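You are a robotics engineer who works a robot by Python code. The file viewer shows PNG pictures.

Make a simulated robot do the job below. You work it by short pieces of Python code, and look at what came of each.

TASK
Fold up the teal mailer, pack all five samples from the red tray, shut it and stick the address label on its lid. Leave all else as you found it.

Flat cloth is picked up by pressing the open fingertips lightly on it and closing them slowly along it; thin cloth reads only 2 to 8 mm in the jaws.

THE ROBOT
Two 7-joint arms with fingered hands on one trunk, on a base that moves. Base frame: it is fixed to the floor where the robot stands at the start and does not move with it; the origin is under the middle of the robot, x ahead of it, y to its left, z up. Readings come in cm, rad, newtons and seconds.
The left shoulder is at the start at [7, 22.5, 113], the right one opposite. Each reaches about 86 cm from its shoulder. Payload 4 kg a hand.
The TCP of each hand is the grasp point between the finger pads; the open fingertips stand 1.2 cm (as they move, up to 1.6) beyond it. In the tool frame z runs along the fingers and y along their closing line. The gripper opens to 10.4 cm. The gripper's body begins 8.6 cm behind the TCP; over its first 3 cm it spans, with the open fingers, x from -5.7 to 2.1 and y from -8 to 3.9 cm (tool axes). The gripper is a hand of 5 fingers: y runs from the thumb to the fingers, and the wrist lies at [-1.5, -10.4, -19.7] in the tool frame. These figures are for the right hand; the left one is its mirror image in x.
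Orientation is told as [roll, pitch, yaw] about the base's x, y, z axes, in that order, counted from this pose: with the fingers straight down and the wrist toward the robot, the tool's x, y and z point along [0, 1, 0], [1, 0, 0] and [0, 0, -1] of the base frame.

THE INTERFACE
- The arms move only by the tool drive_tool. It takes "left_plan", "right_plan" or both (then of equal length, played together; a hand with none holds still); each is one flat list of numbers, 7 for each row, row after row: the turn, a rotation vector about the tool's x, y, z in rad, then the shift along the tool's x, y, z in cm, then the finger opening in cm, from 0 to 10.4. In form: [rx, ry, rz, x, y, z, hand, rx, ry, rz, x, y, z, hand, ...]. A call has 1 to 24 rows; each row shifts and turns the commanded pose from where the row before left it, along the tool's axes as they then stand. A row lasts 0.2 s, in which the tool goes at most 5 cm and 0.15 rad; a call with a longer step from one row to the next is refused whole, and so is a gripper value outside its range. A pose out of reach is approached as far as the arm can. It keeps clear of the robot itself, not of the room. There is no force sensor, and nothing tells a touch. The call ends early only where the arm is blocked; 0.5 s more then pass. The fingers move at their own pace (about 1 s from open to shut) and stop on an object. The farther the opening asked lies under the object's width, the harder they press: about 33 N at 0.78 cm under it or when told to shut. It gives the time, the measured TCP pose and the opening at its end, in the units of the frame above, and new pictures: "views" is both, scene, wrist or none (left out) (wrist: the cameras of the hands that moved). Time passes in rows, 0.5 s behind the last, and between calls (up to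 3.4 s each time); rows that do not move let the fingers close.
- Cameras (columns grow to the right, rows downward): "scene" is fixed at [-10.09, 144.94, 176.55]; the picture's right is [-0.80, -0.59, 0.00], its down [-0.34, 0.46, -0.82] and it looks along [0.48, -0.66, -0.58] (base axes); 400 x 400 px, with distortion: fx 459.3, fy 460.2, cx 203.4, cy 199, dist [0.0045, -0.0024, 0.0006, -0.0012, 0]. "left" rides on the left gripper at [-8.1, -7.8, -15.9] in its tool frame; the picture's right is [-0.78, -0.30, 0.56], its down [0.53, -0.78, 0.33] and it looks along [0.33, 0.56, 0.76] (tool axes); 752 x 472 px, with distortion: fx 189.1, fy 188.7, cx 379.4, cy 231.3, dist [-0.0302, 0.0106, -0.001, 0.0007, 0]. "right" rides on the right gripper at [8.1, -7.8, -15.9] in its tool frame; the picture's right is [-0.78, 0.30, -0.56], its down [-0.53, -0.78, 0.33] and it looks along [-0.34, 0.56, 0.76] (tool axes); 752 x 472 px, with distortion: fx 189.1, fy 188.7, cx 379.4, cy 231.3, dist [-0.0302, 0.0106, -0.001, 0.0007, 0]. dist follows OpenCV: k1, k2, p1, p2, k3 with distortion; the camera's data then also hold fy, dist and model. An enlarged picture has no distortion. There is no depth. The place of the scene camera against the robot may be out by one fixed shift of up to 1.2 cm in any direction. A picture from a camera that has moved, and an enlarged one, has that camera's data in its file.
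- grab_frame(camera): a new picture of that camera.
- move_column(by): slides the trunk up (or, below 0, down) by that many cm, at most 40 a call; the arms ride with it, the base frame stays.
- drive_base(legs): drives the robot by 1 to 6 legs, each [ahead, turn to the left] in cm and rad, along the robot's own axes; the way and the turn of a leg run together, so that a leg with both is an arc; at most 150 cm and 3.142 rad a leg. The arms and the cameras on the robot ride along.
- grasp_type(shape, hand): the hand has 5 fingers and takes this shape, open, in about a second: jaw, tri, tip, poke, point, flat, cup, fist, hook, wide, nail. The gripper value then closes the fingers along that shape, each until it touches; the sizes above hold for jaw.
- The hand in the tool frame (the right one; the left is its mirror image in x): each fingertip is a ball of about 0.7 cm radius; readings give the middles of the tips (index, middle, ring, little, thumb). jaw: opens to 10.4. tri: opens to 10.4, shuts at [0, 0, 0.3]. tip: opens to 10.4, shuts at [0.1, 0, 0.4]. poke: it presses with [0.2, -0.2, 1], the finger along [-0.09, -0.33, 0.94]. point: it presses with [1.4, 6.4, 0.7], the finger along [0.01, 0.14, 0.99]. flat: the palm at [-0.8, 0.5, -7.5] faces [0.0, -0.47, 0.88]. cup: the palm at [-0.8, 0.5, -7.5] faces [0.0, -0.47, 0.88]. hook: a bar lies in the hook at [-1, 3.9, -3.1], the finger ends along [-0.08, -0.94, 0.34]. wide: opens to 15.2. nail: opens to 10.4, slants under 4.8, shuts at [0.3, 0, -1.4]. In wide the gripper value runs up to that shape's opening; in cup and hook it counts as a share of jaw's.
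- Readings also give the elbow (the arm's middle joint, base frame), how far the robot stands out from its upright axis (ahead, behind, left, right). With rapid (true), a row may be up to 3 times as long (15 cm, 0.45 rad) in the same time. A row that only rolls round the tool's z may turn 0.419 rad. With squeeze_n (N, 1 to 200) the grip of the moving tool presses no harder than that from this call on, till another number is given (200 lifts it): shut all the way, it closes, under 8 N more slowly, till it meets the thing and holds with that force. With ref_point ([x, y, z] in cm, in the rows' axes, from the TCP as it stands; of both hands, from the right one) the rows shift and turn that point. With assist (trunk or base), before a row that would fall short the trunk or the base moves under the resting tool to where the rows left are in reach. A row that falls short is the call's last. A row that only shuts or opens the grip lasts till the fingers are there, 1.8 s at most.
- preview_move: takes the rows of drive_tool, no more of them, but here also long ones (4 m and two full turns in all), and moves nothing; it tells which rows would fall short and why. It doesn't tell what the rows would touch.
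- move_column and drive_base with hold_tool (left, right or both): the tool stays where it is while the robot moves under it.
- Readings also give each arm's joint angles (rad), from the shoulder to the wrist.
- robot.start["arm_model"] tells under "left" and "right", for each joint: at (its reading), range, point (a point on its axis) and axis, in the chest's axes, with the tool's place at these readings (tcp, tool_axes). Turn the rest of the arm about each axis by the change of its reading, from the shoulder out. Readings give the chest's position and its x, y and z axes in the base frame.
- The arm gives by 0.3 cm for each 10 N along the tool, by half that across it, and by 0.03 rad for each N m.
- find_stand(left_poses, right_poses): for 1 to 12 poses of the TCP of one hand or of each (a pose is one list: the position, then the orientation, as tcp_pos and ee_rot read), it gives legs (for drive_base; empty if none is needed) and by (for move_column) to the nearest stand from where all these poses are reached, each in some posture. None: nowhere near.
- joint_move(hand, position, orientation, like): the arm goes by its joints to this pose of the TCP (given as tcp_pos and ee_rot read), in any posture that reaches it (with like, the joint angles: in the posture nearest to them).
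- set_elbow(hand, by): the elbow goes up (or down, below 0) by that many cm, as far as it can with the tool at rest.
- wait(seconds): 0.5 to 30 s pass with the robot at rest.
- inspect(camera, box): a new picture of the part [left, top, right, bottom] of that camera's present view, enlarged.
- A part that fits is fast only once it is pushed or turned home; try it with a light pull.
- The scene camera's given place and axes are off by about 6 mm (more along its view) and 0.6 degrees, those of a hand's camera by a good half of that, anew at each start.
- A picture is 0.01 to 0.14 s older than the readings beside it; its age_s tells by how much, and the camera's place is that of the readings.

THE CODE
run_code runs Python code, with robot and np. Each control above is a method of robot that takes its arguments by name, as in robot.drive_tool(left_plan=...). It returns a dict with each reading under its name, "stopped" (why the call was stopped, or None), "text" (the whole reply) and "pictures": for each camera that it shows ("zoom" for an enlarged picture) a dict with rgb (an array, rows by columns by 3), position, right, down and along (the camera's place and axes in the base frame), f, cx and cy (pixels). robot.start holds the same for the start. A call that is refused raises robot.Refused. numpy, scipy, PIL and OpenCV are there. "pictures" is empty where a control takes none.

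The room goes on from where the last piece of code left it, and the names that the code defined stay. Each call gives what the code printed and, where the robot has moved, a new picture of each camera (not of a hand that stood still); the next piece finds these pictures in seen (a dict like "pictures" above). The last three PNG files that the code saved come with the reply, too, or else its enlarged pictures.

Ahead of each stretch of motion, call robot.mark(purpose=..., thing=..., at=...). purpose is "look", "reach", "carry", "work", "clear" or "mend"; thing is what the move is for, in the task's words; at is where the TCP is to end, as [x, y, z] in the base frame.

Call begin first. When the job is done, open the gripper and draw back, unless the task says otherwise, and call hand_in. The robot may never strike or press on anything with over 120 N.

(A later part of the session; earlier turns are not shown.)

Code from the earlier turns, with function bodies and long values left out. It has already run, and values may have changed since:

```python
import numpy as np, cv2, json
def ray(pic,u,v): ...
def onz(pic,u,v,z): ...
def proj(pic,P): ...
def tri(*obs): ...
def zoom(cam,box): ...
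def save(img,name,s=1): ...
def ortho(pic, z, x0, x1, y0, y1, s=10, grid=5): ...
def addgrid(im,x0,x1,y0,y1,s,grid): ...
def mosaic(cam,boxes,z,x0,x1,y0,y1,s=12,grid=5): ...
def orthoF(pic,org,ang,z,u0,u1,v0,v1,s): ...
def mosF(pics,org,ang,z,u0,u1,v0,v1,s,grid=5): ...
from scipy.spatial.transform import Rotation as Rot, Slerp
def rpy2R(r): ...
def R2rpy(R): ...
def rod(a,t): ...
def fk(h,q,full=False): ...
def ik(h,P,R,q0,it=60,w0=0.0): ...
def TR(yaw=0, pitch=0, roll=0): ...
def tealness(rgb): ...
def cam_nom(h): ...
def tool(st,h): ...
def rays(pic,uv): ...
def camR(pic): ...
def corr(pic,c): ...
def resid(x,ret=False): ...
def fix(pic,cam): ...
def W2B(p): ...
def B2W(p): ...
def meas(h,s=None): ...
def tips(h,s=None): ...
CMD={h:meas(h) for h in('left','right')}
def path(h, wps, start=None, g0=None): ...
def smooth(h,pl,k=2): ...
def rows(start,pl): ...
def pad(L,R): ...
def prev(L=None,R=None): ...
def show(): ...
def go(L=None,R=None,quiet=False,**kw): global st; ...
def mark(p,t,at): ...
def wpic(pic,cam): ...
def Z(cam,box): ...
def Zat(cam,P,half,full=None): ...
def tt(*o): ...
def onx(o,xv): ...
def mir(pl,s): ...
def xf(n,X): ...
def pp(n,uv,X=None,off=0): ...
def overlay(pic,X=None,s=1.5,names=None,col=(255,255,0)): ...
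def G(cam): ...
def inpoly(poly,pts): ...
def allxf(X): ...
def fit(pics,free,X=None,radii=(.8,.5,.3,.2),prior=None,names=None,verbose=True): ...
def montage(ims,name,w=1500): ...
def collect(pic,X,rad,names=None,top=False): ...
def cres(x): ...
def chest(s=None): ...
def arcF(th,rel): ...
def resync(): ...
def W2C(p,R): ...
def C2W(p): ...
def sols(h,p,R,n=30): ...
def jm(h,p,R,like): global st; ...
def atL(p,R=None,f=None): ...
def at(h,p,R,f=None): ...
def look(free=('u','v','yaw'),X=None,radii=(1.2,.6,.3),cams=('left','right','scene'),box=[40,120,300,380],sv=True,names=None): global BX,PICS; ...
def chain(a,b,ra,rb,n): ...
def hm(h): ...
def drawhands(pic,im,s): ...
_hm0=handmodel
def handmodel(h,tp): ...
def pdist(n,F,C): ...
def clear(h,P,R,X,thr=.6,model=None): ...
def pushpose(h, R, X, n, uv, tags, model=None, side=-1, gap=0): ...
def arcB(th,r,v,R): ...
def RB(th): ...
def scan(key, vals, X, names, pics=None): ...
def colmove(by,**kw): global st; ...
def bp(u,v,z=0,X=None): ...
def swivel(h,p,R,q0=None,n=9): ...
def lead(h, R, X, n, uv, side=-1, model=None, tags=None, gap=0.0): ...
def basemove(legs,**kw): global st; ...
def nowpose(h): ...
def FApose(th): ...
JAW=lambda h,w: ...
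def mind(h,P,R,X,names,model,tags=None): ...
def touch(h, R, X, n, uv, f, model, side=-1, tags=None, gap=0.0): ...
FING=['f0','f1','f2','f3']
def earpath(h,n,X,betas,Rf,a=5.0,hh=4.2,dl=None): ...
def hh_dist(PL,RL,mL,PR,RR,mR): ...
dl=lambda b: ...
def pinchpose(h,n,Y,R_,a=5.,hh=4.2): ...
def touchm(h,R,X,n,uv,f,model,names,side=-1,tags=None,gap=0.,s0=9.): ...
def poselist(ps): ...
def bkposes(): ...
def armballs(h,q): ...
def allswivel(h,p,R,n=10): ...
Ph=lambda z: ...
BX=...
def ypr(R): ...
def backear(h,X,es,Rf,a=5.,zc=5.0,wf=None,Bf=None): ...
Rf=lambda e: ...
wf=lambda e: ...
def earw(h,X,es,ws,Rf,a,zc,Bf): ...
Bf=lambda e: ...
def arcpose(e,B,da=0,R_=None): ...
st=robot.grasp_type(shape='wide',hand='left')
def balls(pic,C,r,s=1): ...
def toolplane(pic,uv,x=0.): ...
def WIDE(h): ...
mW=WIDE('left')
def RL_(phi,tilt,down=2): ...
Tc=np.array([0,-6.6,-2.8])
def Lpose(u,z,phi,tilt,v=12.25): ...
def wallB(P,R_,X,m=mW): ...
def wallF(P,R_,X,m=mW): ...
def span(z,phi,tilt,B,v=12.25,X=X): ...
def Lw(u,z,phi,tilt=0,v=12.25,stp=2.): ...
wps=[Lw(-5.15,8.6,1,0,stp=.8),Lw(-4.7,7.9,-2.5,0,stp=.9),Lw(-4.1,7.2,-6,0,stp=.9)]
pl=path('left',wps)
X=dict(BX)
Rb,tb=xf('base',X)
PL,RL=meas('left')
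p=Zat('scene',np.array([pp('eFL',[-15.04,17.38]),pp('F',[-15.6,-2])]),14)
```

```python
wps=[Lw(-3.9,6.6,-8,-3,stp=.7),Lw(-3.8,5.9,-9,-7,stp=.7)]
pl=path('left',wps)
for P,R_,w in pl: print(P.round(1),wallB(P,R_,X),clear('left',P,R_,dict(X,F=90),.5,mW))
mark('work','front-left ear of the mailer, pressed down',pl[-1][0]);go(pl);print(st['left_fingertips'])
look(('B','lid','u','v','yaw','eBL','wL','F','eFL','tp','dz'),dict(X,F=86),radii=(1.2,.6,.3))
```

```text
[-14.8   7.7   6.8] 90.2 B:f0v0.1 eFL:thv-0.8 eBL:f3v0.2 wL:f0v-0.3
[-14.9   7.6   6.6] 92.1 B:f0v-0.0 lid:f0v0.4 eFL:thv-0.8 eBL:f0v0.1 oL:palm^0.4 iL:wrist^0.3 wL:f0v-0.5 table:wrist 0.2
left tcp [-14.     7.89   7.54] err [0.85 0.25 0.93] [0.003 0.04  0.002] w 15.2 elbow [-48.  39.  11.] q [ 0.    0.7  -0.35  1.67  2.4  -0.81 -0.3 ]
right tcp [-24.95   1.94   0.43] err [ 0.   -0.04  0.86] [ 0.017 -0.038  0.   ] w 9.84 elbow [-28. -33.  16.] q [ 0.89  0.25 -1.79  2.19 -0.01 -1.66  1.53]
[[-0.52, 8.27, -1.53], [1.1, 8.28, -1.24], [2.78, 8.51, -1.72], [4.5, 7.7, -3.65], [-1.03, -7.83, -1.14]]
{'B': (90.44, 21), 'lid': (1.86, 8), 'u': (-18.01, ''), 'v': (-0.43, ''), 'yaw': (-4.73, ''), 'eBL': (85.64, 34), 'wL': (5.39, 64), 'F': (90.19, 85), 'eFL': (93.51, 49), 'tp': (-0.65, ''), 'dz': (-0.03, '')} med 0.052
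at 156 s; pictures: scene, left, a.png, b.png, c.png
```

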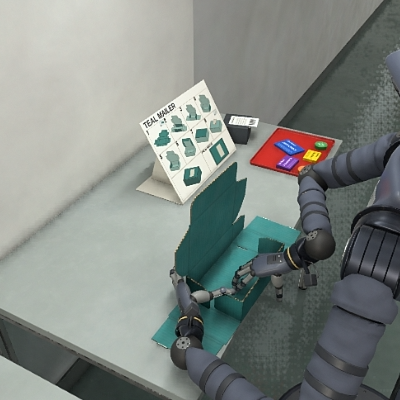

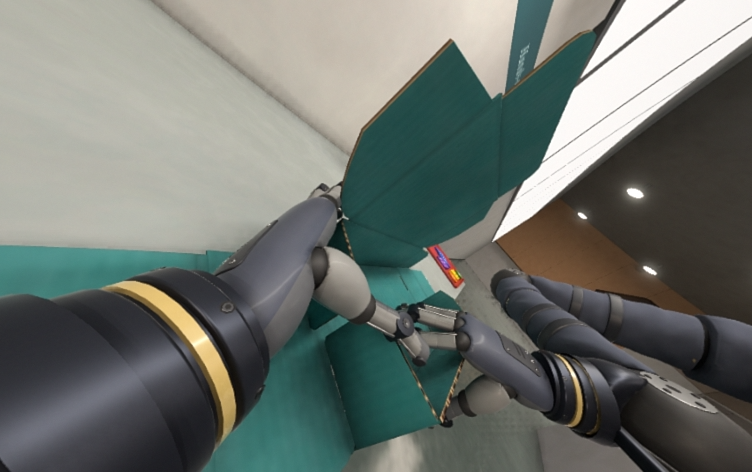

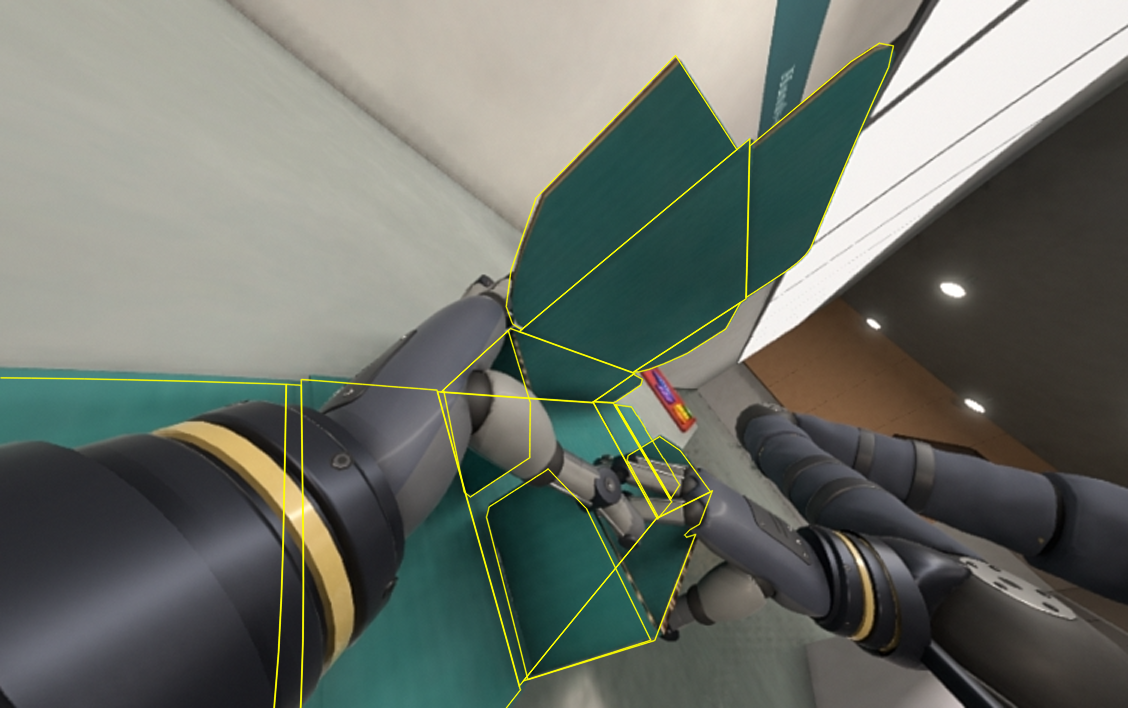

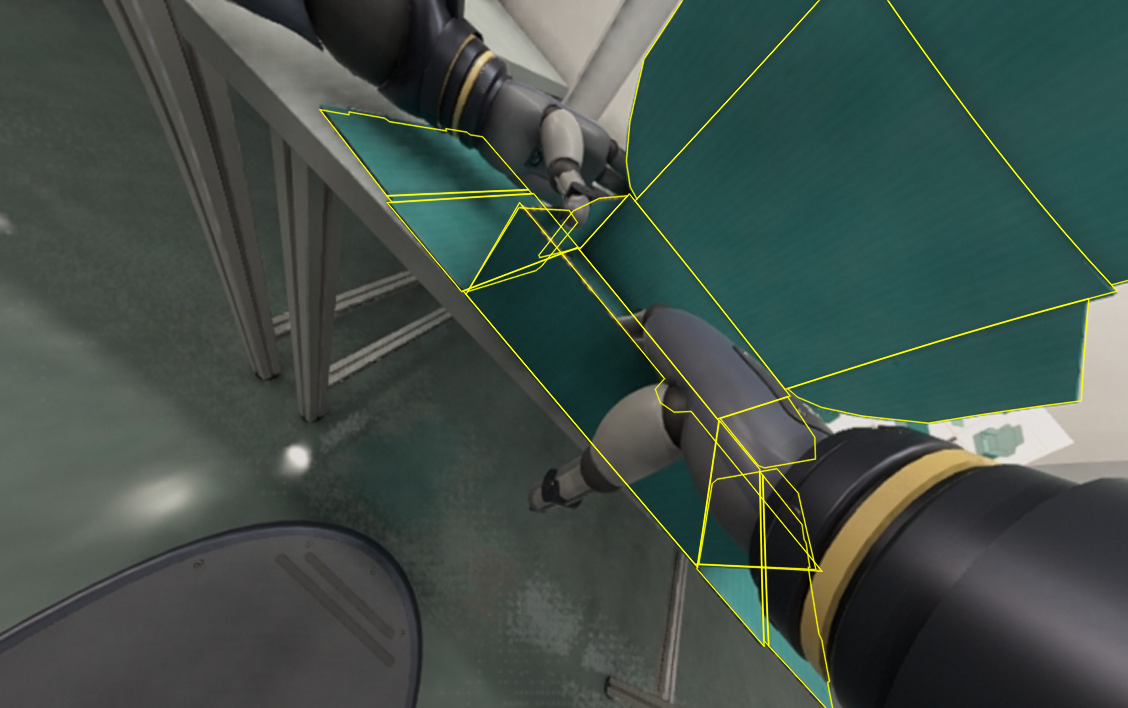

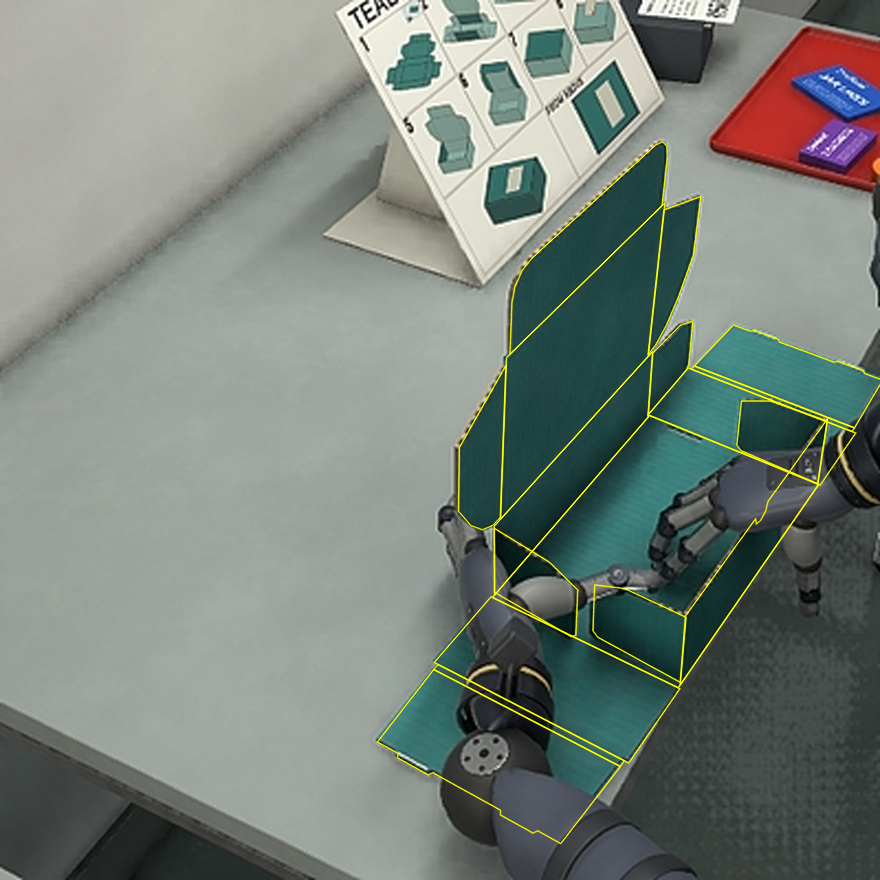

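```python
MCP2=np.array([[.9,2.6,-7.7],[-1.1,2.7,-7.6],[-3.,2.4,-7.8],[-4.7,1.6,-8.1]]);CMC2=np.array([.7,-3.2,-9.5])
_c,_r,_t=_hm0('right',np.array([[.62,5.86,.36],[-1.1,5.9,.38],[-2.75,6,0],[-4.25,5.7,-1.9],[0,-5.97,.25]]));_k=~np.isin(_t,FING+['th','palm']);BODY=(_c[_k],_r[_k],_t[_k])
def handmodel(h,tp):
    sx=np.array([1 if h=='right' else -1,1,1]);tp=np.array(tp,float)*sx;o=[];tag=[]
    Ls=[(4.6,2.55,1.55),(4.95,2.75,1.75),(4.7,2.6,1.6),(4.0,2.15,1.5)]
    for i in range(4):
        m=MCP2[i];v=tp[i]-m;D=np.linalg.norm(v);l=np.array(Ls[i]);l=l*max(1,D/l.sum())
        bs=np.linspace(0,1.9,96);e=l[0]+l[1]*np.exp(1j*bs)+l[2]*np.exp(1.7j*bs);b=bs[np.argmin(np.abs(np.abs(e)-D))]
        pts=np.cumsum([l[0],l[1]*np.exp(1j*b),l[2]*np.exp(1.7j*b)]);pts=pts*np.exp(-1j*np.angle(pts[-1]))
        e1=v/D;e2=np.cross([1,0,0],e1);e2/=np.linalg.norm(e2)
        J=[m]+[m+e1*p.real+e2*p.imag for p in pts];d=(J[3]-J[2]);d/=np.linalg.norm(d)
        c=chain(J[0],J[1],1.,.9,5)+chain(J[1],J[2],.9,.8,4)[1:]+chain(J[2],J[3]+.25*d,.8,.7,4)[1:];o+=c;tag+=['f%d'%i]*len(c)
    v=tp[4]-CMC2;d=v/np.linalg.norm(v)
    c=chain(CMC2,CMC2+v*.44,1.5,1.,5)+chain(CMC2+v*.44,CMC2+v*.77,.85,.8,5)[1:]+chain(CMC2+v*.77,tp[4]+.25*d,.8,.72,4)[1:];o+=c;tag+=['th']*len(c)
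    for m,x_ in zip(MCP2,(.2,-1,-2,-3.2)):
        c=chain(m+[0,-1.2,-.7],np.array([x_,-4.3,-11.6]),1.3,1.9,4);o+=c;tag+=['palm']*4
    return np.r_[np.array([p for p,r in o]),BODY[0]]*sx,np.r_[[r for p,r in o],BODY[1]],np.r_[tag,BODY[2]]
X=dict(BX,tp=0,dz=0);yw=X['yaw'];PR,RR=meas('right');PL,RL=meas('left');mR=hm('right');print(clear('right',PR,RR,X,1,mR))
RfR=lambda e:TR(yw-np.interp(e,[0,90,155],[10,10,7]),0,np.interp(e,[0,60,130],[68,70,78]))
ER=earw('right',X,[0,20,40,60,80,100,115,130,145],[10.4]*9,RfR,4.8,5.4,lambda e:90.4)
q=np.array(st['right_joint angles'])
Pa=bp(17.,-22.,7.5,X)
Rm=RR@Rot.from_rotvec(Rot.from_matrix(RR.T@RfR(0)).as_rotvec()*.12).as_matrix()
Rm2=RR@Rot.from_rotvec(Rot.from_matrix(RR.T@RfR(0)).as_rotvec()*.7).as_matrix()
wps=[(CMD['right'][0]+[0,0,2.5],None,10.4,1.3),(CMD['right'][0]+[0,-1.5,10.5],Rm,10.4,4),(bp(2,-21,13,X),Rm2,10.4,4.5),(Pa,RfR(0),10.4,4),(ER[0][0]+[.8,0,.2],RfR(0),10.4,2.5)]
pl=smooth('right',path('right',wps),1)
for P,R_,w in pl+[(a,b,d) for a,b,c,d in ER]:
    q,er=ik('right',*W2C(P,R_),q);print(P.round(1),clear('right',P,R_,X,1.2,JAW('right',w)),'|',hh_dist(PL,RL,mW,P,R_,JAW('right',w)),q.round(2),round(er,2))
r=prev(None,pl+path('right',[(a,b,d,3) for a,b,c,d in ER],start=pl[-1][:2]))
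```

```text
base:f1^-0.2 F:palm^-0.0 table:f1 -0.1
[-25.    2.    0.8] base:f1^0.1 F:palm^0.4 table:f1 0.2 | th-f0 5.9 [ 0.9   0.25 -1.76  2.19  0.06 -1.67  1.51] 0.0
[-25.    1.9   2.4]  | th-f0 5.9 [ 0.92  0.25 -1.73  2.23  0.08 -1.7   1.51] 0.0
[-25.    1.5   4.7]  | th-f0 6.3 [ 0.93  0.27 -1.69  2.29  0.1  -1.72  1.52] 0.0
[-25.    1.    7.4]  | th-f0 7.0 [ 0.95  0.29 -1.64  2.36  0.12 -1.75  1.54] 0.0
[-24.7  -0.3   9.5]  | th-f0 9.0 [ 0.95  0.36 -1.59  2.43  0.14 -1.73  1.56] 0.0
[-23.8  -3.2  10.6]  | th-f0 12.5 [ 0.84  0.48 -1.43  2.43  0.14 -1.59  1.49] 2.61
[-22.6  -6.8  11. ]  | f0-f0 15.6 [ 0.76  0.69 -1.3   2.43  0.2  -1.32  1.49] 4.27
[-21.4 -10.5  11.5]  | f0-f0 18.1 [ 0.77  0.95 -1.29  2.43  0.26 -1.    1.6 ] 4.67
[-20.1 -14.2  12. ]  | f0-f0 21.2 [ 0.79  1.17 -1.31  2.43  0.25 -0.73  1.74] 3.58
[-18.9 -17.9  12.5] wR:f0^0.6 | f0-f0 24.6 [ 0.71  1.34 -1.24  2.47  0.18 -0.58  1.9 ] 0.0
[-17.3 -20.7  12.6] wR:f0v1.2 | f0-f0 27.2 [ 0.66  1.42 -1.2   2.38  0.14 -0.38  2.04] 0.0
[-14.8 -22.   11.9]  | f0-f0 28.2 [ 0.63  1.39 -1.17  2.27  0.11 -0.27  2.14] 0.0
[-11.8 -22.4  10.8]  | f0-f0 28.5 [ 0.62  1.31 -1.16  2.15  0.11 -0.2   2.18] 0.0
[ -8.8 -22.9   9.7]  | f1-th 28.3 [ 0.62  1.24 -1.14  2.02  0.12 -0.13  2.21] 0.0
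[ -5.9 -23.3   8.6]  | f1-th 27.8 [ 0.63  1.16 -1.14  1.88  0.15 -0.05  2.23] 0.0
[ -3.8 -23.2   7.6]  | f1-th 27.1 [ 0.63  1.09 -1.13  1.79  0.15 -0.01  2.24] 0.0
[ -3.5 -21.8   6.7]  | f1-th 25.7 [ 0.59  1.04 -1.09  1.77  0.14 -0.02  2.23] 0.0
[ -4.  -19.9   5.9] eBR:thv0.8 | f1-th 23.9 [ 0.53  0.99 -1.04  1.79  0.12 -0.07  2.21] 0.0
[ -4.8 -19.9   5.7] eBR:thv-0.0 | f1-th 24.1 [ 0.49  1.   -1.01  1.81  0.1  -0.07  2.21] 0.0
[ -6.4 -19.8   5.7] eBR:th^-0.3 | f1-th 24.3 [ 0.4   1.01 -0.93  1.85  0.08 -0.08  2.2 ] 0.0
[ -7.9 -19.1   5.7] eBR:th^1.2 | f1-th 24.2 [ 0.31  1.   -0.87  1.9   0.05 -0.09  2.2 ] 0.0
[ -9.2 -18.    5.7]  | f1-th 23.5 [ 0.24  0.98 -0.82  1.94  0.02 -0.12  2.19] 0.0
[ -9.9 -16.5   5.7]  | f1-th 22.4 [ 0.18  0.92 -0.76  1.95 -0.01 -0.11  2.18] 0.0
[-10.2 -14.8   5.7] eBR:palmv1.2 | f1-th 21.0 [ 0.16  0.87 -0.75  1.94 -0.03 -0.1   2.17] 0.0
[ -9.9 -13.4   5.6] eBR:palmv0.3 table:f3 1.1 | f1-th 19.8 [ 0.17  0.82 -0.76  1.92 -0.04 -0.08  2.17] 0.0
[ -9.3 -12.2   5.6] eBR:palm^-0.8 table:f3 1.0 | f1-th 18.5 [ 0.19  0.78 -0.78  1.88 -0.04 -0.06  2.17] 0.0
[ -8.4 -11.1   5.6] eBR:palm^-1.4 table:f3 1.0 | f1-th 17.2 [ 0.25  0.76 -0.83  1.85 -0.03 -0.07  2.17] 0.0
n 27 k 2 right hand would fall short: row 4, 5, 6 (row 4: joint 4 at its end (1 is at the shoulder); short by 7.7 cm and 0.244 rad; another posture of the arm reaches the last pose; with assist the robot looks for a place from which the rows are in reach)
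right fingertips at the last pose, as now bent (base frame): [[53.6, 59.2, 92.2], [53.5, 59.1, 90.6], [53.5, 58.3, 89.0], [53.2, 56.0, 87.9], [41.7, 59.5, 91.6]]
at 156 s; pictures: scene
```

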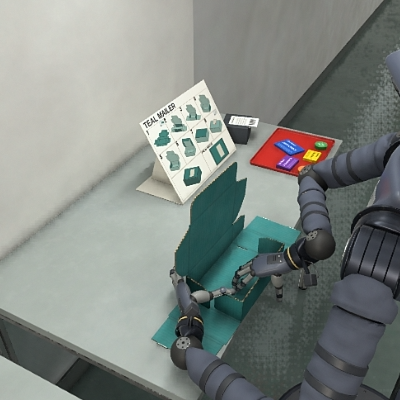

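```python
def chk(h,pl,Xs,thr=1.,model=None,other=None,q=None,every=1):
    q=np.array(st[h+'_joint angles']) if q is None else q
    oh='left' if h=='right' else 'right';Po,Ro=meas(oh);mo=other or hm(oh)
    for i,(P,R_,w) in enumerate(pl):
        q,er=ik(h,*W2C(P,R_),q);m_=model or JAW(h,w);Y=Xs[i] if isinstance(Xs,list) else Xs
        if i%every==0 or i==len(pl)-1: print(i,P.round(1),round(w,1),clear(h,P,R_,Y,thr,m_),'|',hh_dist(P,R_,m_,Po,Ro,mo),q.round(2),round(er,1))
    return q
Pc=CMD['right'][0];print(ypr(CMD['right'][1]))
wps=[(Pc+[0,0,2.5],None,10.4,1.3),(Pc+[.3,-.5,7],TR(yw+18,8,12),10.4,3),(bp(-4.5,-1.5,11,X),TR(yw+6,4,42),10.4,4),(bp(-2.5,-10,12.5,X),TR(yw-6,0,62),10.4,4.5),(bp(0,-22,11,X),TR(yw-10,0,68),10.4,4.5),(bp(9,-24,8.5,X),RfR(0),10.4,4.5),(Pa,RfR(0),10.4,4),(ER[0][0]+[.8,0,.2],RfR(0),10.4,2.5)]
pl=smooth('right',path('right',wps),2)
chk('right',pl,X,1.3,other=mW)
r=prev(None,pl)
```

```text
[18.5  8.   0. ]
0 [-24.9   2.    0.9] 10.4 base:f1^0.1 F:palm^0.5 table:f1 0.3 | f0-th 6.0 [ 0.9   0.25 -1.75  2.19  0.06 -1.66  1.52] 0.0
1 [-24.9   1.9   2.4] 10.4  | f0-th 6.1 [ 0.91  0.26 -1.72  2.23  0.08 -1.68  1.53] 0.0
2 [-24.8   1.7   4.3] 10.4  | f0-th 6.4 [ 0.91  0.3  -1.67  2.28  0.1  -1.67  1.56] 0.0
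3 [-24.5   1.3   6.1] 10.4  | f0-th 7.1 [ 0.9   0.35 -1.61  2.34  0.12 -1.63  1.61] 0.0
4 [-24.1   0.7   7.6] 10.4  | f0-th 8.2 [ 0.87  0.43 -1.55  2.39  0.12 -1.55  1.68] 0.0
5 [-23.6  -0.    8.8] 10.4  | f0-th 9.6 [ 0.84  0.52 -1.49  2.42  0.12 -1.45  1.75] 0.0
6 [-23.1  -0.9   9.9] 10.4  | f0-th 11.1 [ 0.8   0.61 -1.44  2.45  0.12 -1.33  1.82] 0.0
7 [-22.6  -2.3  10.8] 10.4  | f0-f0 12.8 [ 0.74  0.72 -1.39  2.48  0.09 -1.19  1.91] 0.0
8 [-22.2  -4.6  11.5] 10.4  | f0-f0 14.3 [ 0.67  0.85 -1.34  2.48  0.05 -1.    2.01] 0.7
9 [-21.8  -7.4  11.9] 10.4  | f0-f0 16.6 [ 0.59  0.99 -1.28  2.48 -0.04 -0.81  2.16] 0.9
10 [-21.3 -10.6  12.1] 10.4  | f0-f0 19.3 [ 0.48  1.13 -1.2   2.48 -0.16 -0.65  2.33] 0.3
11 [-20.8 -14.3  11.9] 10.4  | f0-f0 22.6 [ 0.34  1.25 -1.09  2.45 -0.32 -0.49  2.54] 0.0
12 [-20.2 -18.1  11.5] 10.4  | f0-f0 26.0 [ 0.16  1.35 -0.91  2.39 -0.58 -0.35  2.85] 0.0
13 [-18.9 -21.2  10.9] 10.4  | f0-f0 28.6 [-0.2   1.32 -0.51  2.3  -0.67 -0.2   2.93] 0.0
14 [-16.7 -23.1  10.1] 10.4  | f0-f0 30.1 [-0.2   1.28 -0.45  2.21 -0.64 -0.11  2.93] 0.0
15 [-14.  -24.1   9.4] 10.4  | f0-f1 30.7 [-0.03  1.25 -0.58  2.11 -0.6  -0.05  2.91] 0.0
16 [-11.1 -24.6   8.7] 10.4  | th-f1 30.3 [ 0.17  1.22 -0.73  2.01 -0.57 -0.02  2.9 ] 0.0
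17 [ -8.3 -24.6   8.2] 10.4  | th-f1 29.4 [ 0.35  1.18 -0.88  1.92 -0.55 -0.    2.91] 0.0
18 [ -5.8 -24.1   7.8] 10.4 eBR:thv1.3 | th-f1 28.4 [ 0.49  1.13 -1.    1.84 -0.53  0.01  2.92] 0.0
19 [ -4.1 -23.2   7.3] 10.4  | th-f1 27.2 [ 0.58  1.08 -1.08  1.79 -0.53 -0.    2.92] 0.0
20 [ -3.7 -21.7   6.7] 10.4  | th-f1 25.7 [ 0.61  1.05 -1.13  1.77 -0.54 -0.03  2.92] 0.0
21 [ -4.  -19.9   5.9] 10.4 eBR:thv0.8 | th-f1 23.9 [ 0.62  1.01 -1.16  1.79 -0.54 -0.08  2.91] 0.0
n 22 k 1 every row is in reach
right fingertips at the last pose, as now bent (base frame): [[59.3, 51.1, 92.4], [59.2, 50.7, 90.8], [59.2, 49.6, 89.4], [58.8, 47.2, 88.7], [47.4, 51.8, 91.9]]
at 156 s; pictures: scene
```

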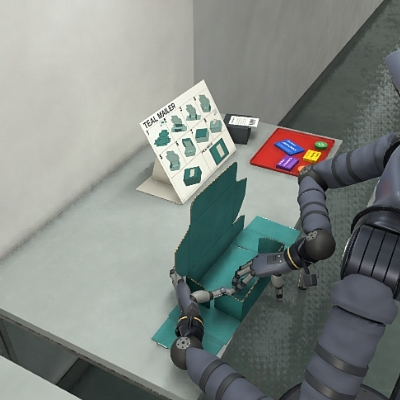

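```python
plL=path('left',[(CMD['left'][0]+[.35,0,0],None,None,.2)])
mark('reach','right back ear of the mailer',pl[-1][0]);go(plL,pl);print(st['left_fingertips'])
look(('B','lid','u','v','yaw','eBL','eBR','F','eFL','eFR','wR'),X,radii=(1.2,.6,.3))
```

```text
left tcp [-14.1    7.53   7.32] err [ 0.4  -0.11  0.71] [ 0.009  0.037 -0.   ] w 15.2 elbow [-48.  40.  12.] q [ 0.01  0.71 -0.37  1.68  2.41 -0.79 -0.31]
right tcp [ -3.97 -19.9    6.04] err [ 0.06 -0.01  0.15] [ 0.002 -0.004  0.003] w 9.84 elbow [-42. -53.  22.] q [ 0.58  1.   -1.1   1.79 -0.22 -0.07  2.57]
[[-0.54, 8.2, -1.47], [1.1, 8.28, -1.24], [2.78, 8.51, -1.72], [4.5, 7.7, -3.65], [-1.03, -8.49, -1.58]]
{'B': (89.89, 19), 'lid': (1.88, 7), 'u': (-18.55, ''), 'v': (-0.52, ''), 'yaw': (-4.56, ''), 'eBL': (84.58, 46), 'eBR': (-0.57, 76), 'F': (91.24, 97), 'eFL': (86.67, 66), 'eFR': (88.83, 42), 'wR': (0.93, 92)} med 0.067
at 162 s; pictures: scene, right, a.png, b.png, c.png
```

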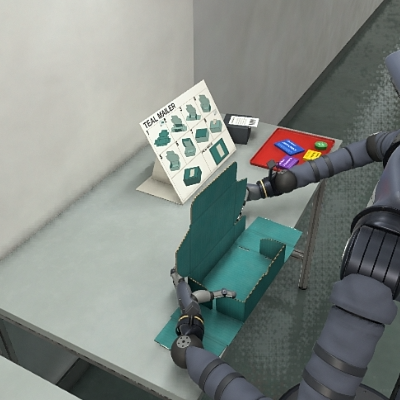

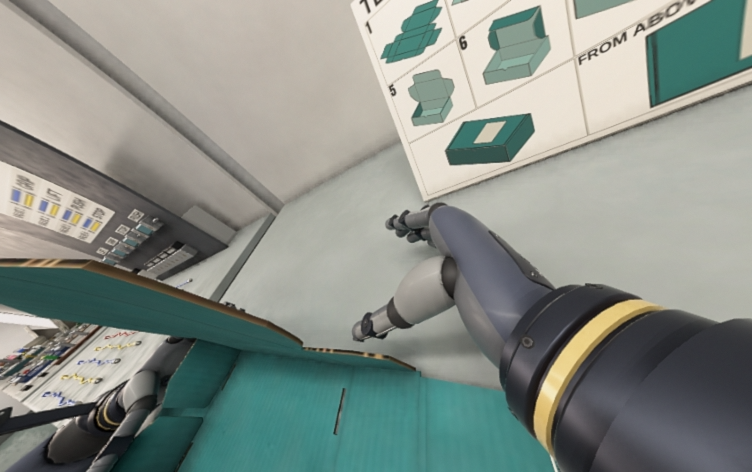

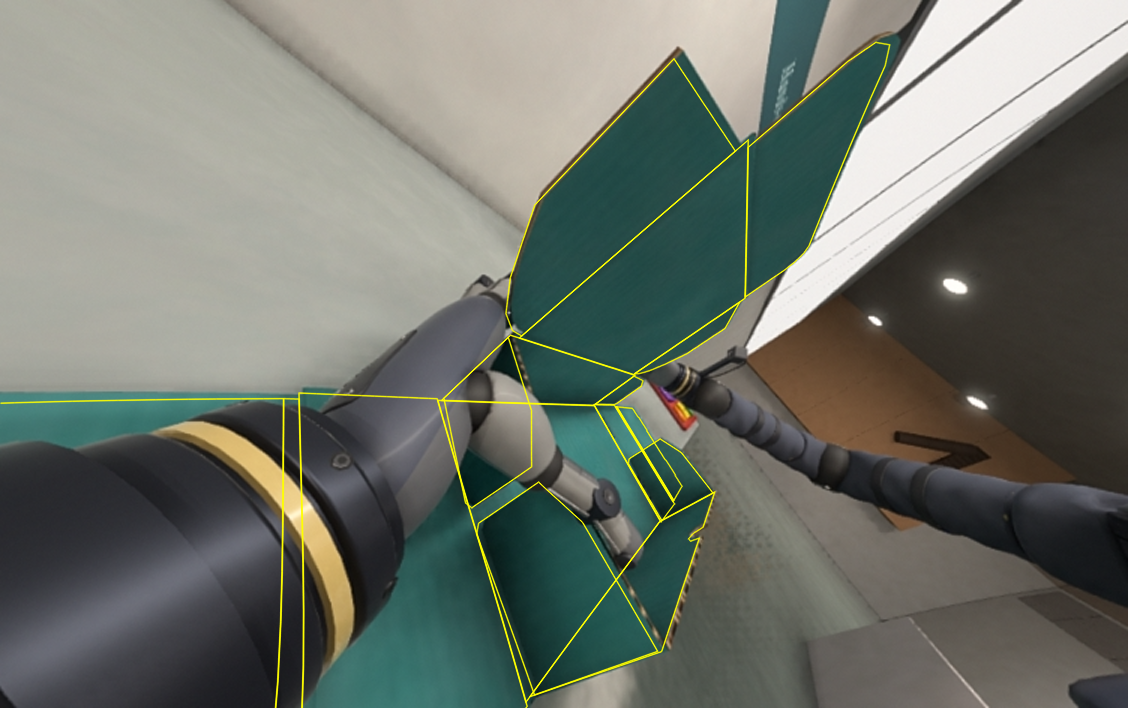

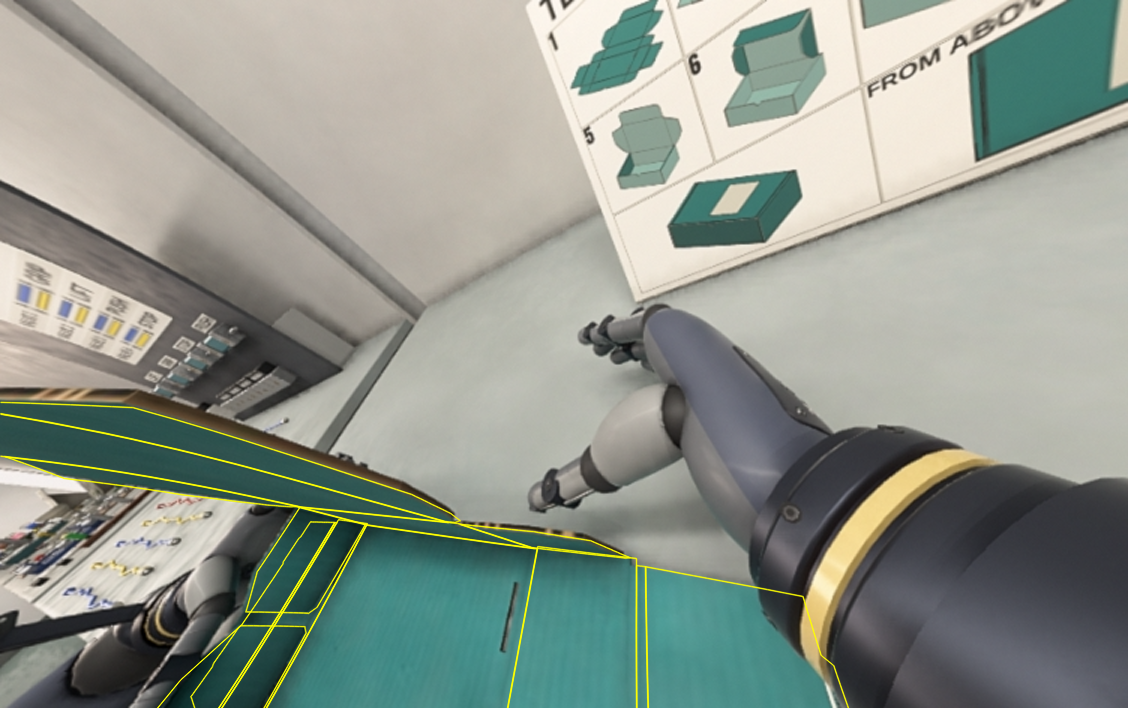

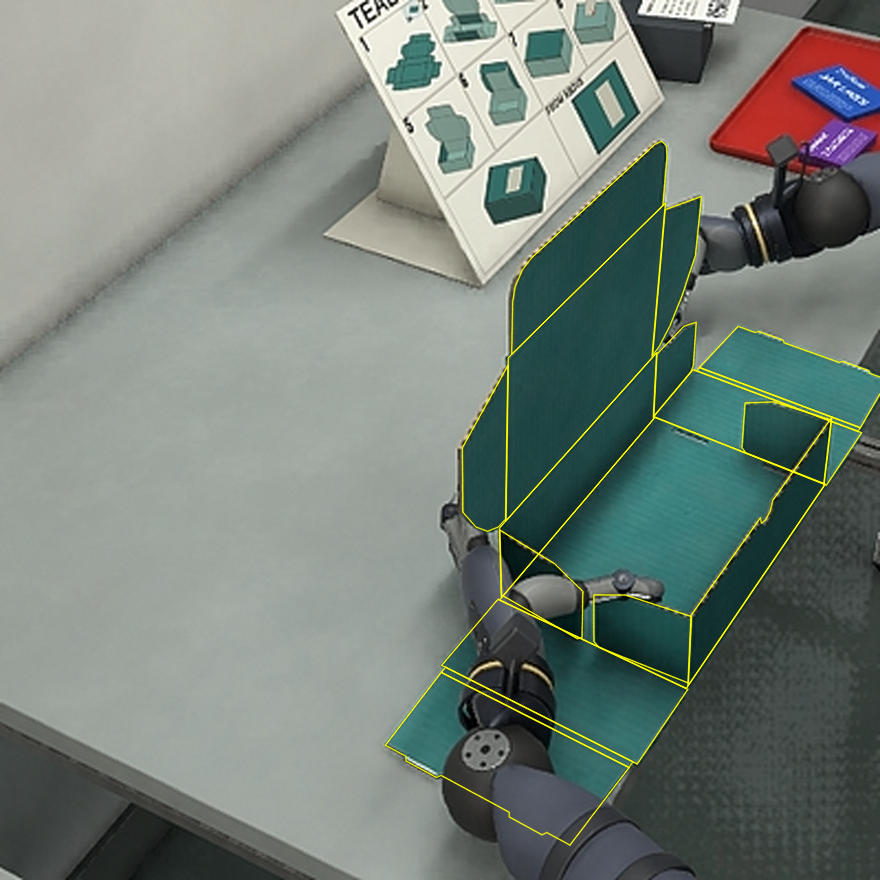

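```python
X=dict(BX);yw=X['yaw']
wfR=lambda e:np.interp(e,[0,80,100,118,135],[4,1.5,.7,.2,0])
ER=earw('right',X,[0,20,40,60,80],[10.4,10.4,10.,9.2,8.2],RfR,4.8,5.4,lambda e:90.)+backear('right',X,[100,118,135,150],RfR,a=4.8,zc=5.4,wf=wfR,Bf=lambda e:90.)
for P,R_,Y,w in ER: print(Y['eBR'],P.round(1),round(w,1),clear('right',P,R_,Y,.9,JAW('right',w)))
pl=path('right',[(P,R_,w,1.5) for P,R_,Y,w in ER[:7]])
r=prev(None,pl)
```

```text
0 [ -5.3 -20.    5.7] 10.4 eBR:thv0.0
20 [ -6.9 -19.8   5.7] 10.4 eBR:thv0.0
40 [ -8.6 -19.2   5.7] 10.0 eBR:thv0.0
60 [-10.2 -17.9   5.7] 9.2 eBR:thv0.0
80 [-11.5 -16.3   5.7] 8.2 eBR:thv0.0
100 [-13.3 -14.2   5.7] 4.9 B:f0v0.7 eBR:thv0.0
118 [-13.2 -12.6   5.6] 4.5 B:f1v0.2 eBR:thv0.0 oR:f3^0.9
135 [-12.7 -11.2   5.6] 3.9 B:f3v0.0 eBR:thv0.0 oR:f3^0.9
150 [-12.2 -10.2   5.6] 3.0 B:f3v0.0 eBR:thv0.0
n 13 k 1 every row is in reach
right fingertips at the last pose, as now bent (base frame): [[49.1, 56.9, 92.2], [49.1, 56.6, 90.5], [49.1, 55.9, 89.0], [48.7, 53.6, 87.9], [37.3, 57.4, 91.6]]
at 162 s; pictures: scene
```

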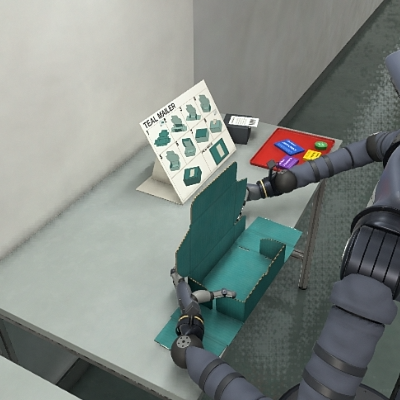

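```python
pl=path('right',[(P,R_,w,1.6) for P,R_,Y,w in ER[:8]])
mark('work','right back ear of the mailer',pl[-1][0]);go(None,pl);print(st['right_fingertips'],st['left_fingertips'])
look(('B','lid','u','v','yaw','eBR','F','eFL'),dict(X,eBR=138),radii=(2,1.2,.6,.3))
```

```text
left tcp [-14.43   7.64   6.83] err [0.08 0.01 0.22] [ 0.009  0.004 -0.005] w 15.21 elbow [-48.  40.  11.] q [-0.    0.7  -0.36  1.66  2.41 -0.82 -0.36]
right tcp [-12.91 -11.34   5.73] err [-0.19 -0.14  0.09] [-0.002 -0.003 -0.001] w 3.75 elbow [-50. -49.  14.] q [ 0.09  0.8  -0.76  1.99 -0.39 -0.1   2.46]
[[0.59, 2.53, 0.38], [-1.08, 2.57, 0.42], [-2.82, 2.78, 0.14], [-4.36, 2.89, -1.31], [-0.01, -2.76, 0.27]] [[-0.54, 8.2, -1.47], [1.1, 8.28, -1.24], [2.78, 8.51, -1.72], [4.5, 7.7, -3.65], [0.14, -8.54, -1.58]]
{'B': (91.38, 3), 'lid': (-2.3, 3), 'u': (-20.05, ''), 'v': (-0.74, ''), 'yaw': (-4.7, ''), 'eBR': (133.94, 18), 'F': (107.43, 50), 'eFL': (84.14, 32)} med 0.123
at 166 s; pictures: scene, right, left, a.png, b.png, c.png
```

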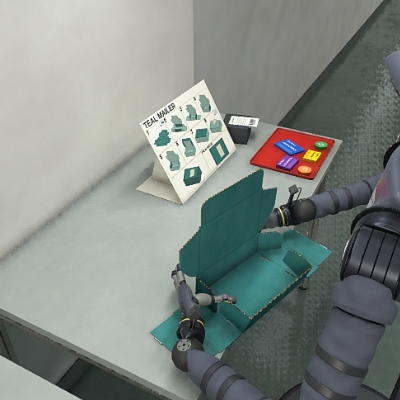

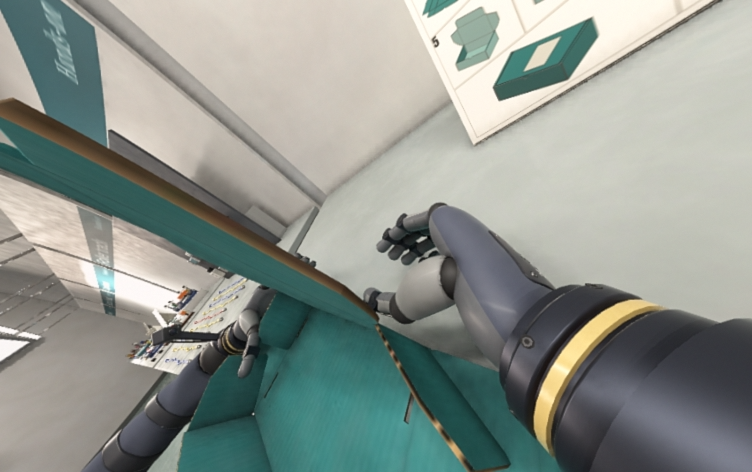

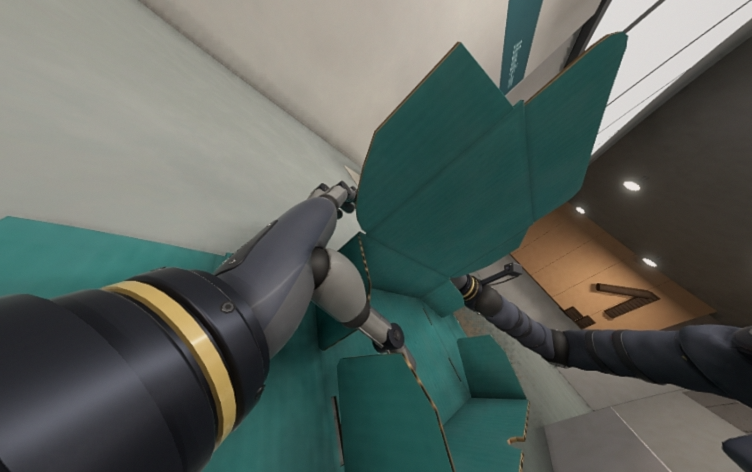

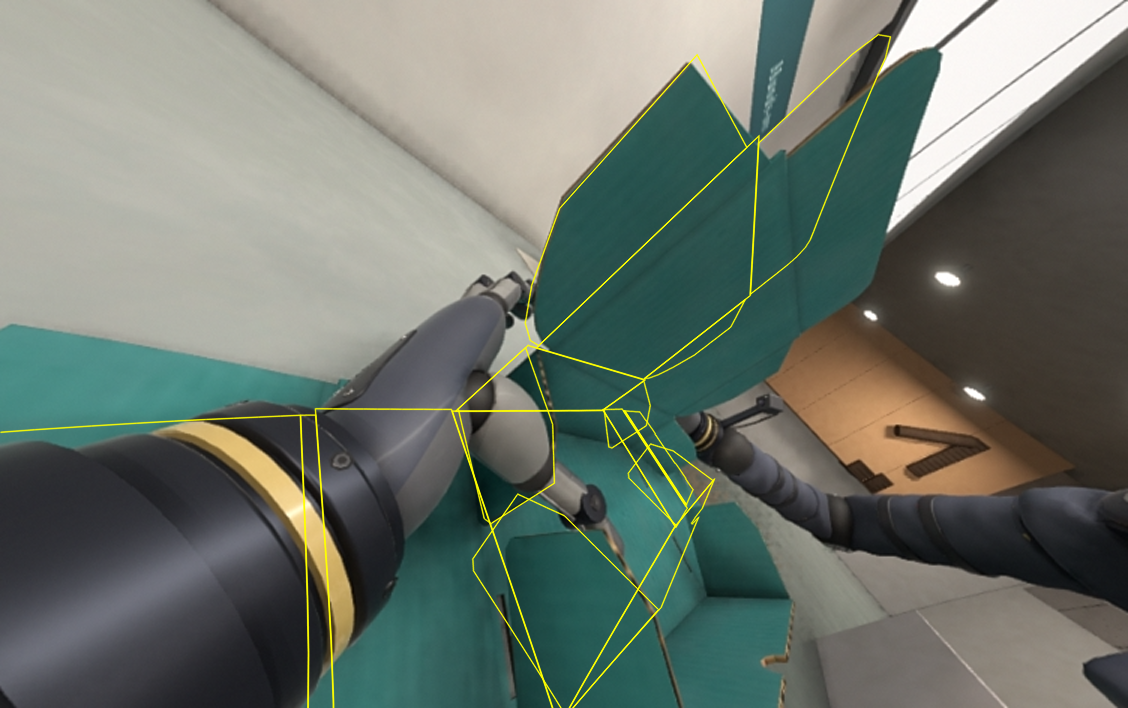

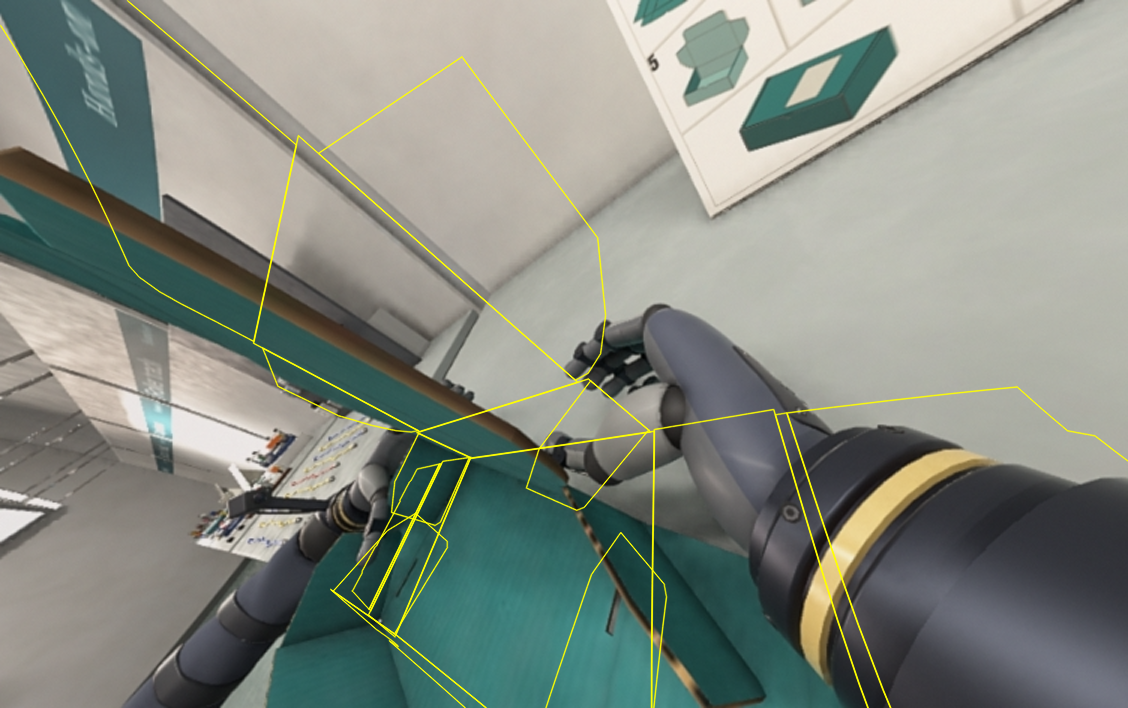

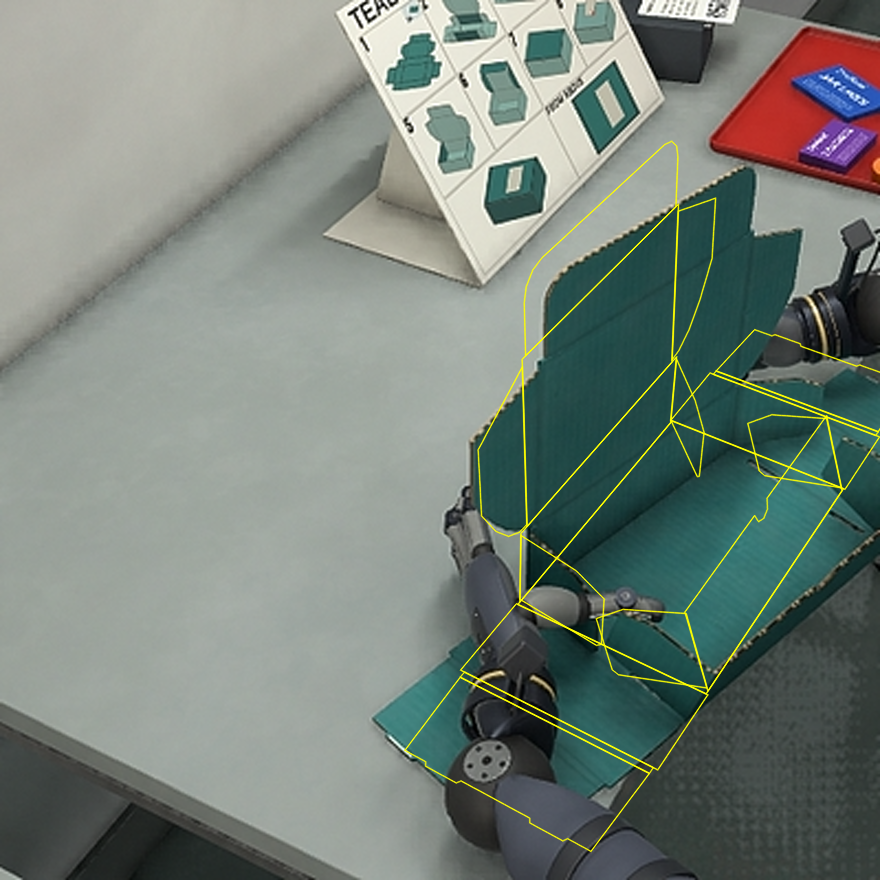

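```python
pS=Z('scene',[130,130,370,370]);pLf=G('left');pRt=G('right')
best=[]
for yaw0 in (-20,-24):
    X0=dict(X,u=-22.8,v=-.8,yaw=yaw0,B=90,lid=1,F=74,eBR=45,eFL=85,eBL=85,wL=-10)
    X1=fit([pS,pLf,pRt],['u','v','yaw','B','F','eBR'],X0,radii=(2.5,2,1.2,.8))
    X1=fit([pS,pLf,pRt],['u','v','yaw','B','lid','F','eBR','eFL','eBL','eFR','wL','wR','tp','tr','dz','oL','oR'],X1,radii=(1.2,.8,.5,.3));best.append(X1)
BX=best[-1]
save(overlay(pLf),'a.png');save(overlay(pRt),'b.png');save(overlay(pS,s=2.4),'c.png')
```

```text
{'u': (-22.86, ''), 'v': (1.18, ''), 'yaw': (-18.26, ''), 'B': (91.23, 31), 'F': (72.54, 101), 'eBR': (32.12, 80)} med 0.104
{'u': (-22.85, ''), 'v': (1.32, ''), 'yaw': (-18.34, ''), 'B': (92.0, 26), 'lid': (-0.18, 9), 'F': (72.28, 68), 'eBR': (30.92, 71), 'eFL': (83.91, 68), 'eBL': (89.65, 63), 'eFR': (88.99, 44), 'wL': (2.76, 92), 'wR': (0.59, 92), 'tp': (0.06, ''), 'tr': (0.13, ''), 'dz': (0.15, ''), 'oL': (1.01, 19), 'oR': (1.14, 23)} med 0.048
{'u': (-22.86, ''), 'v': (1.18, ''), 'yaw': (-18.26, ''), 'B': (91.24, 31), 'F': (72.52, 98), 'eBR': (32.23, 81)} med 0.104
{'u': (-22.85, ''), 'v': (1.32, ''), 'yaw': (-18.32, ''), 'B': (92.02, 26), 'lid': (-0.23, 9), 'F': (72.39, 70), 'eBR': (30.97, 72), 'eFL': (84.03, 65), 'eBL': (89.48, 64), 'eFR': (88.48, 39), 'wL': (2.68, 93), 'wR': (0.62, 91), 'tp': (0.04, ''), 'tr': (0.14, ''), 'dz': (0.15, ''), 'oL': (1.0, 19), 'oR': (1.16, 23)} med 0.051
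at 166 s; pictures: a.png, b.png, c.png
```

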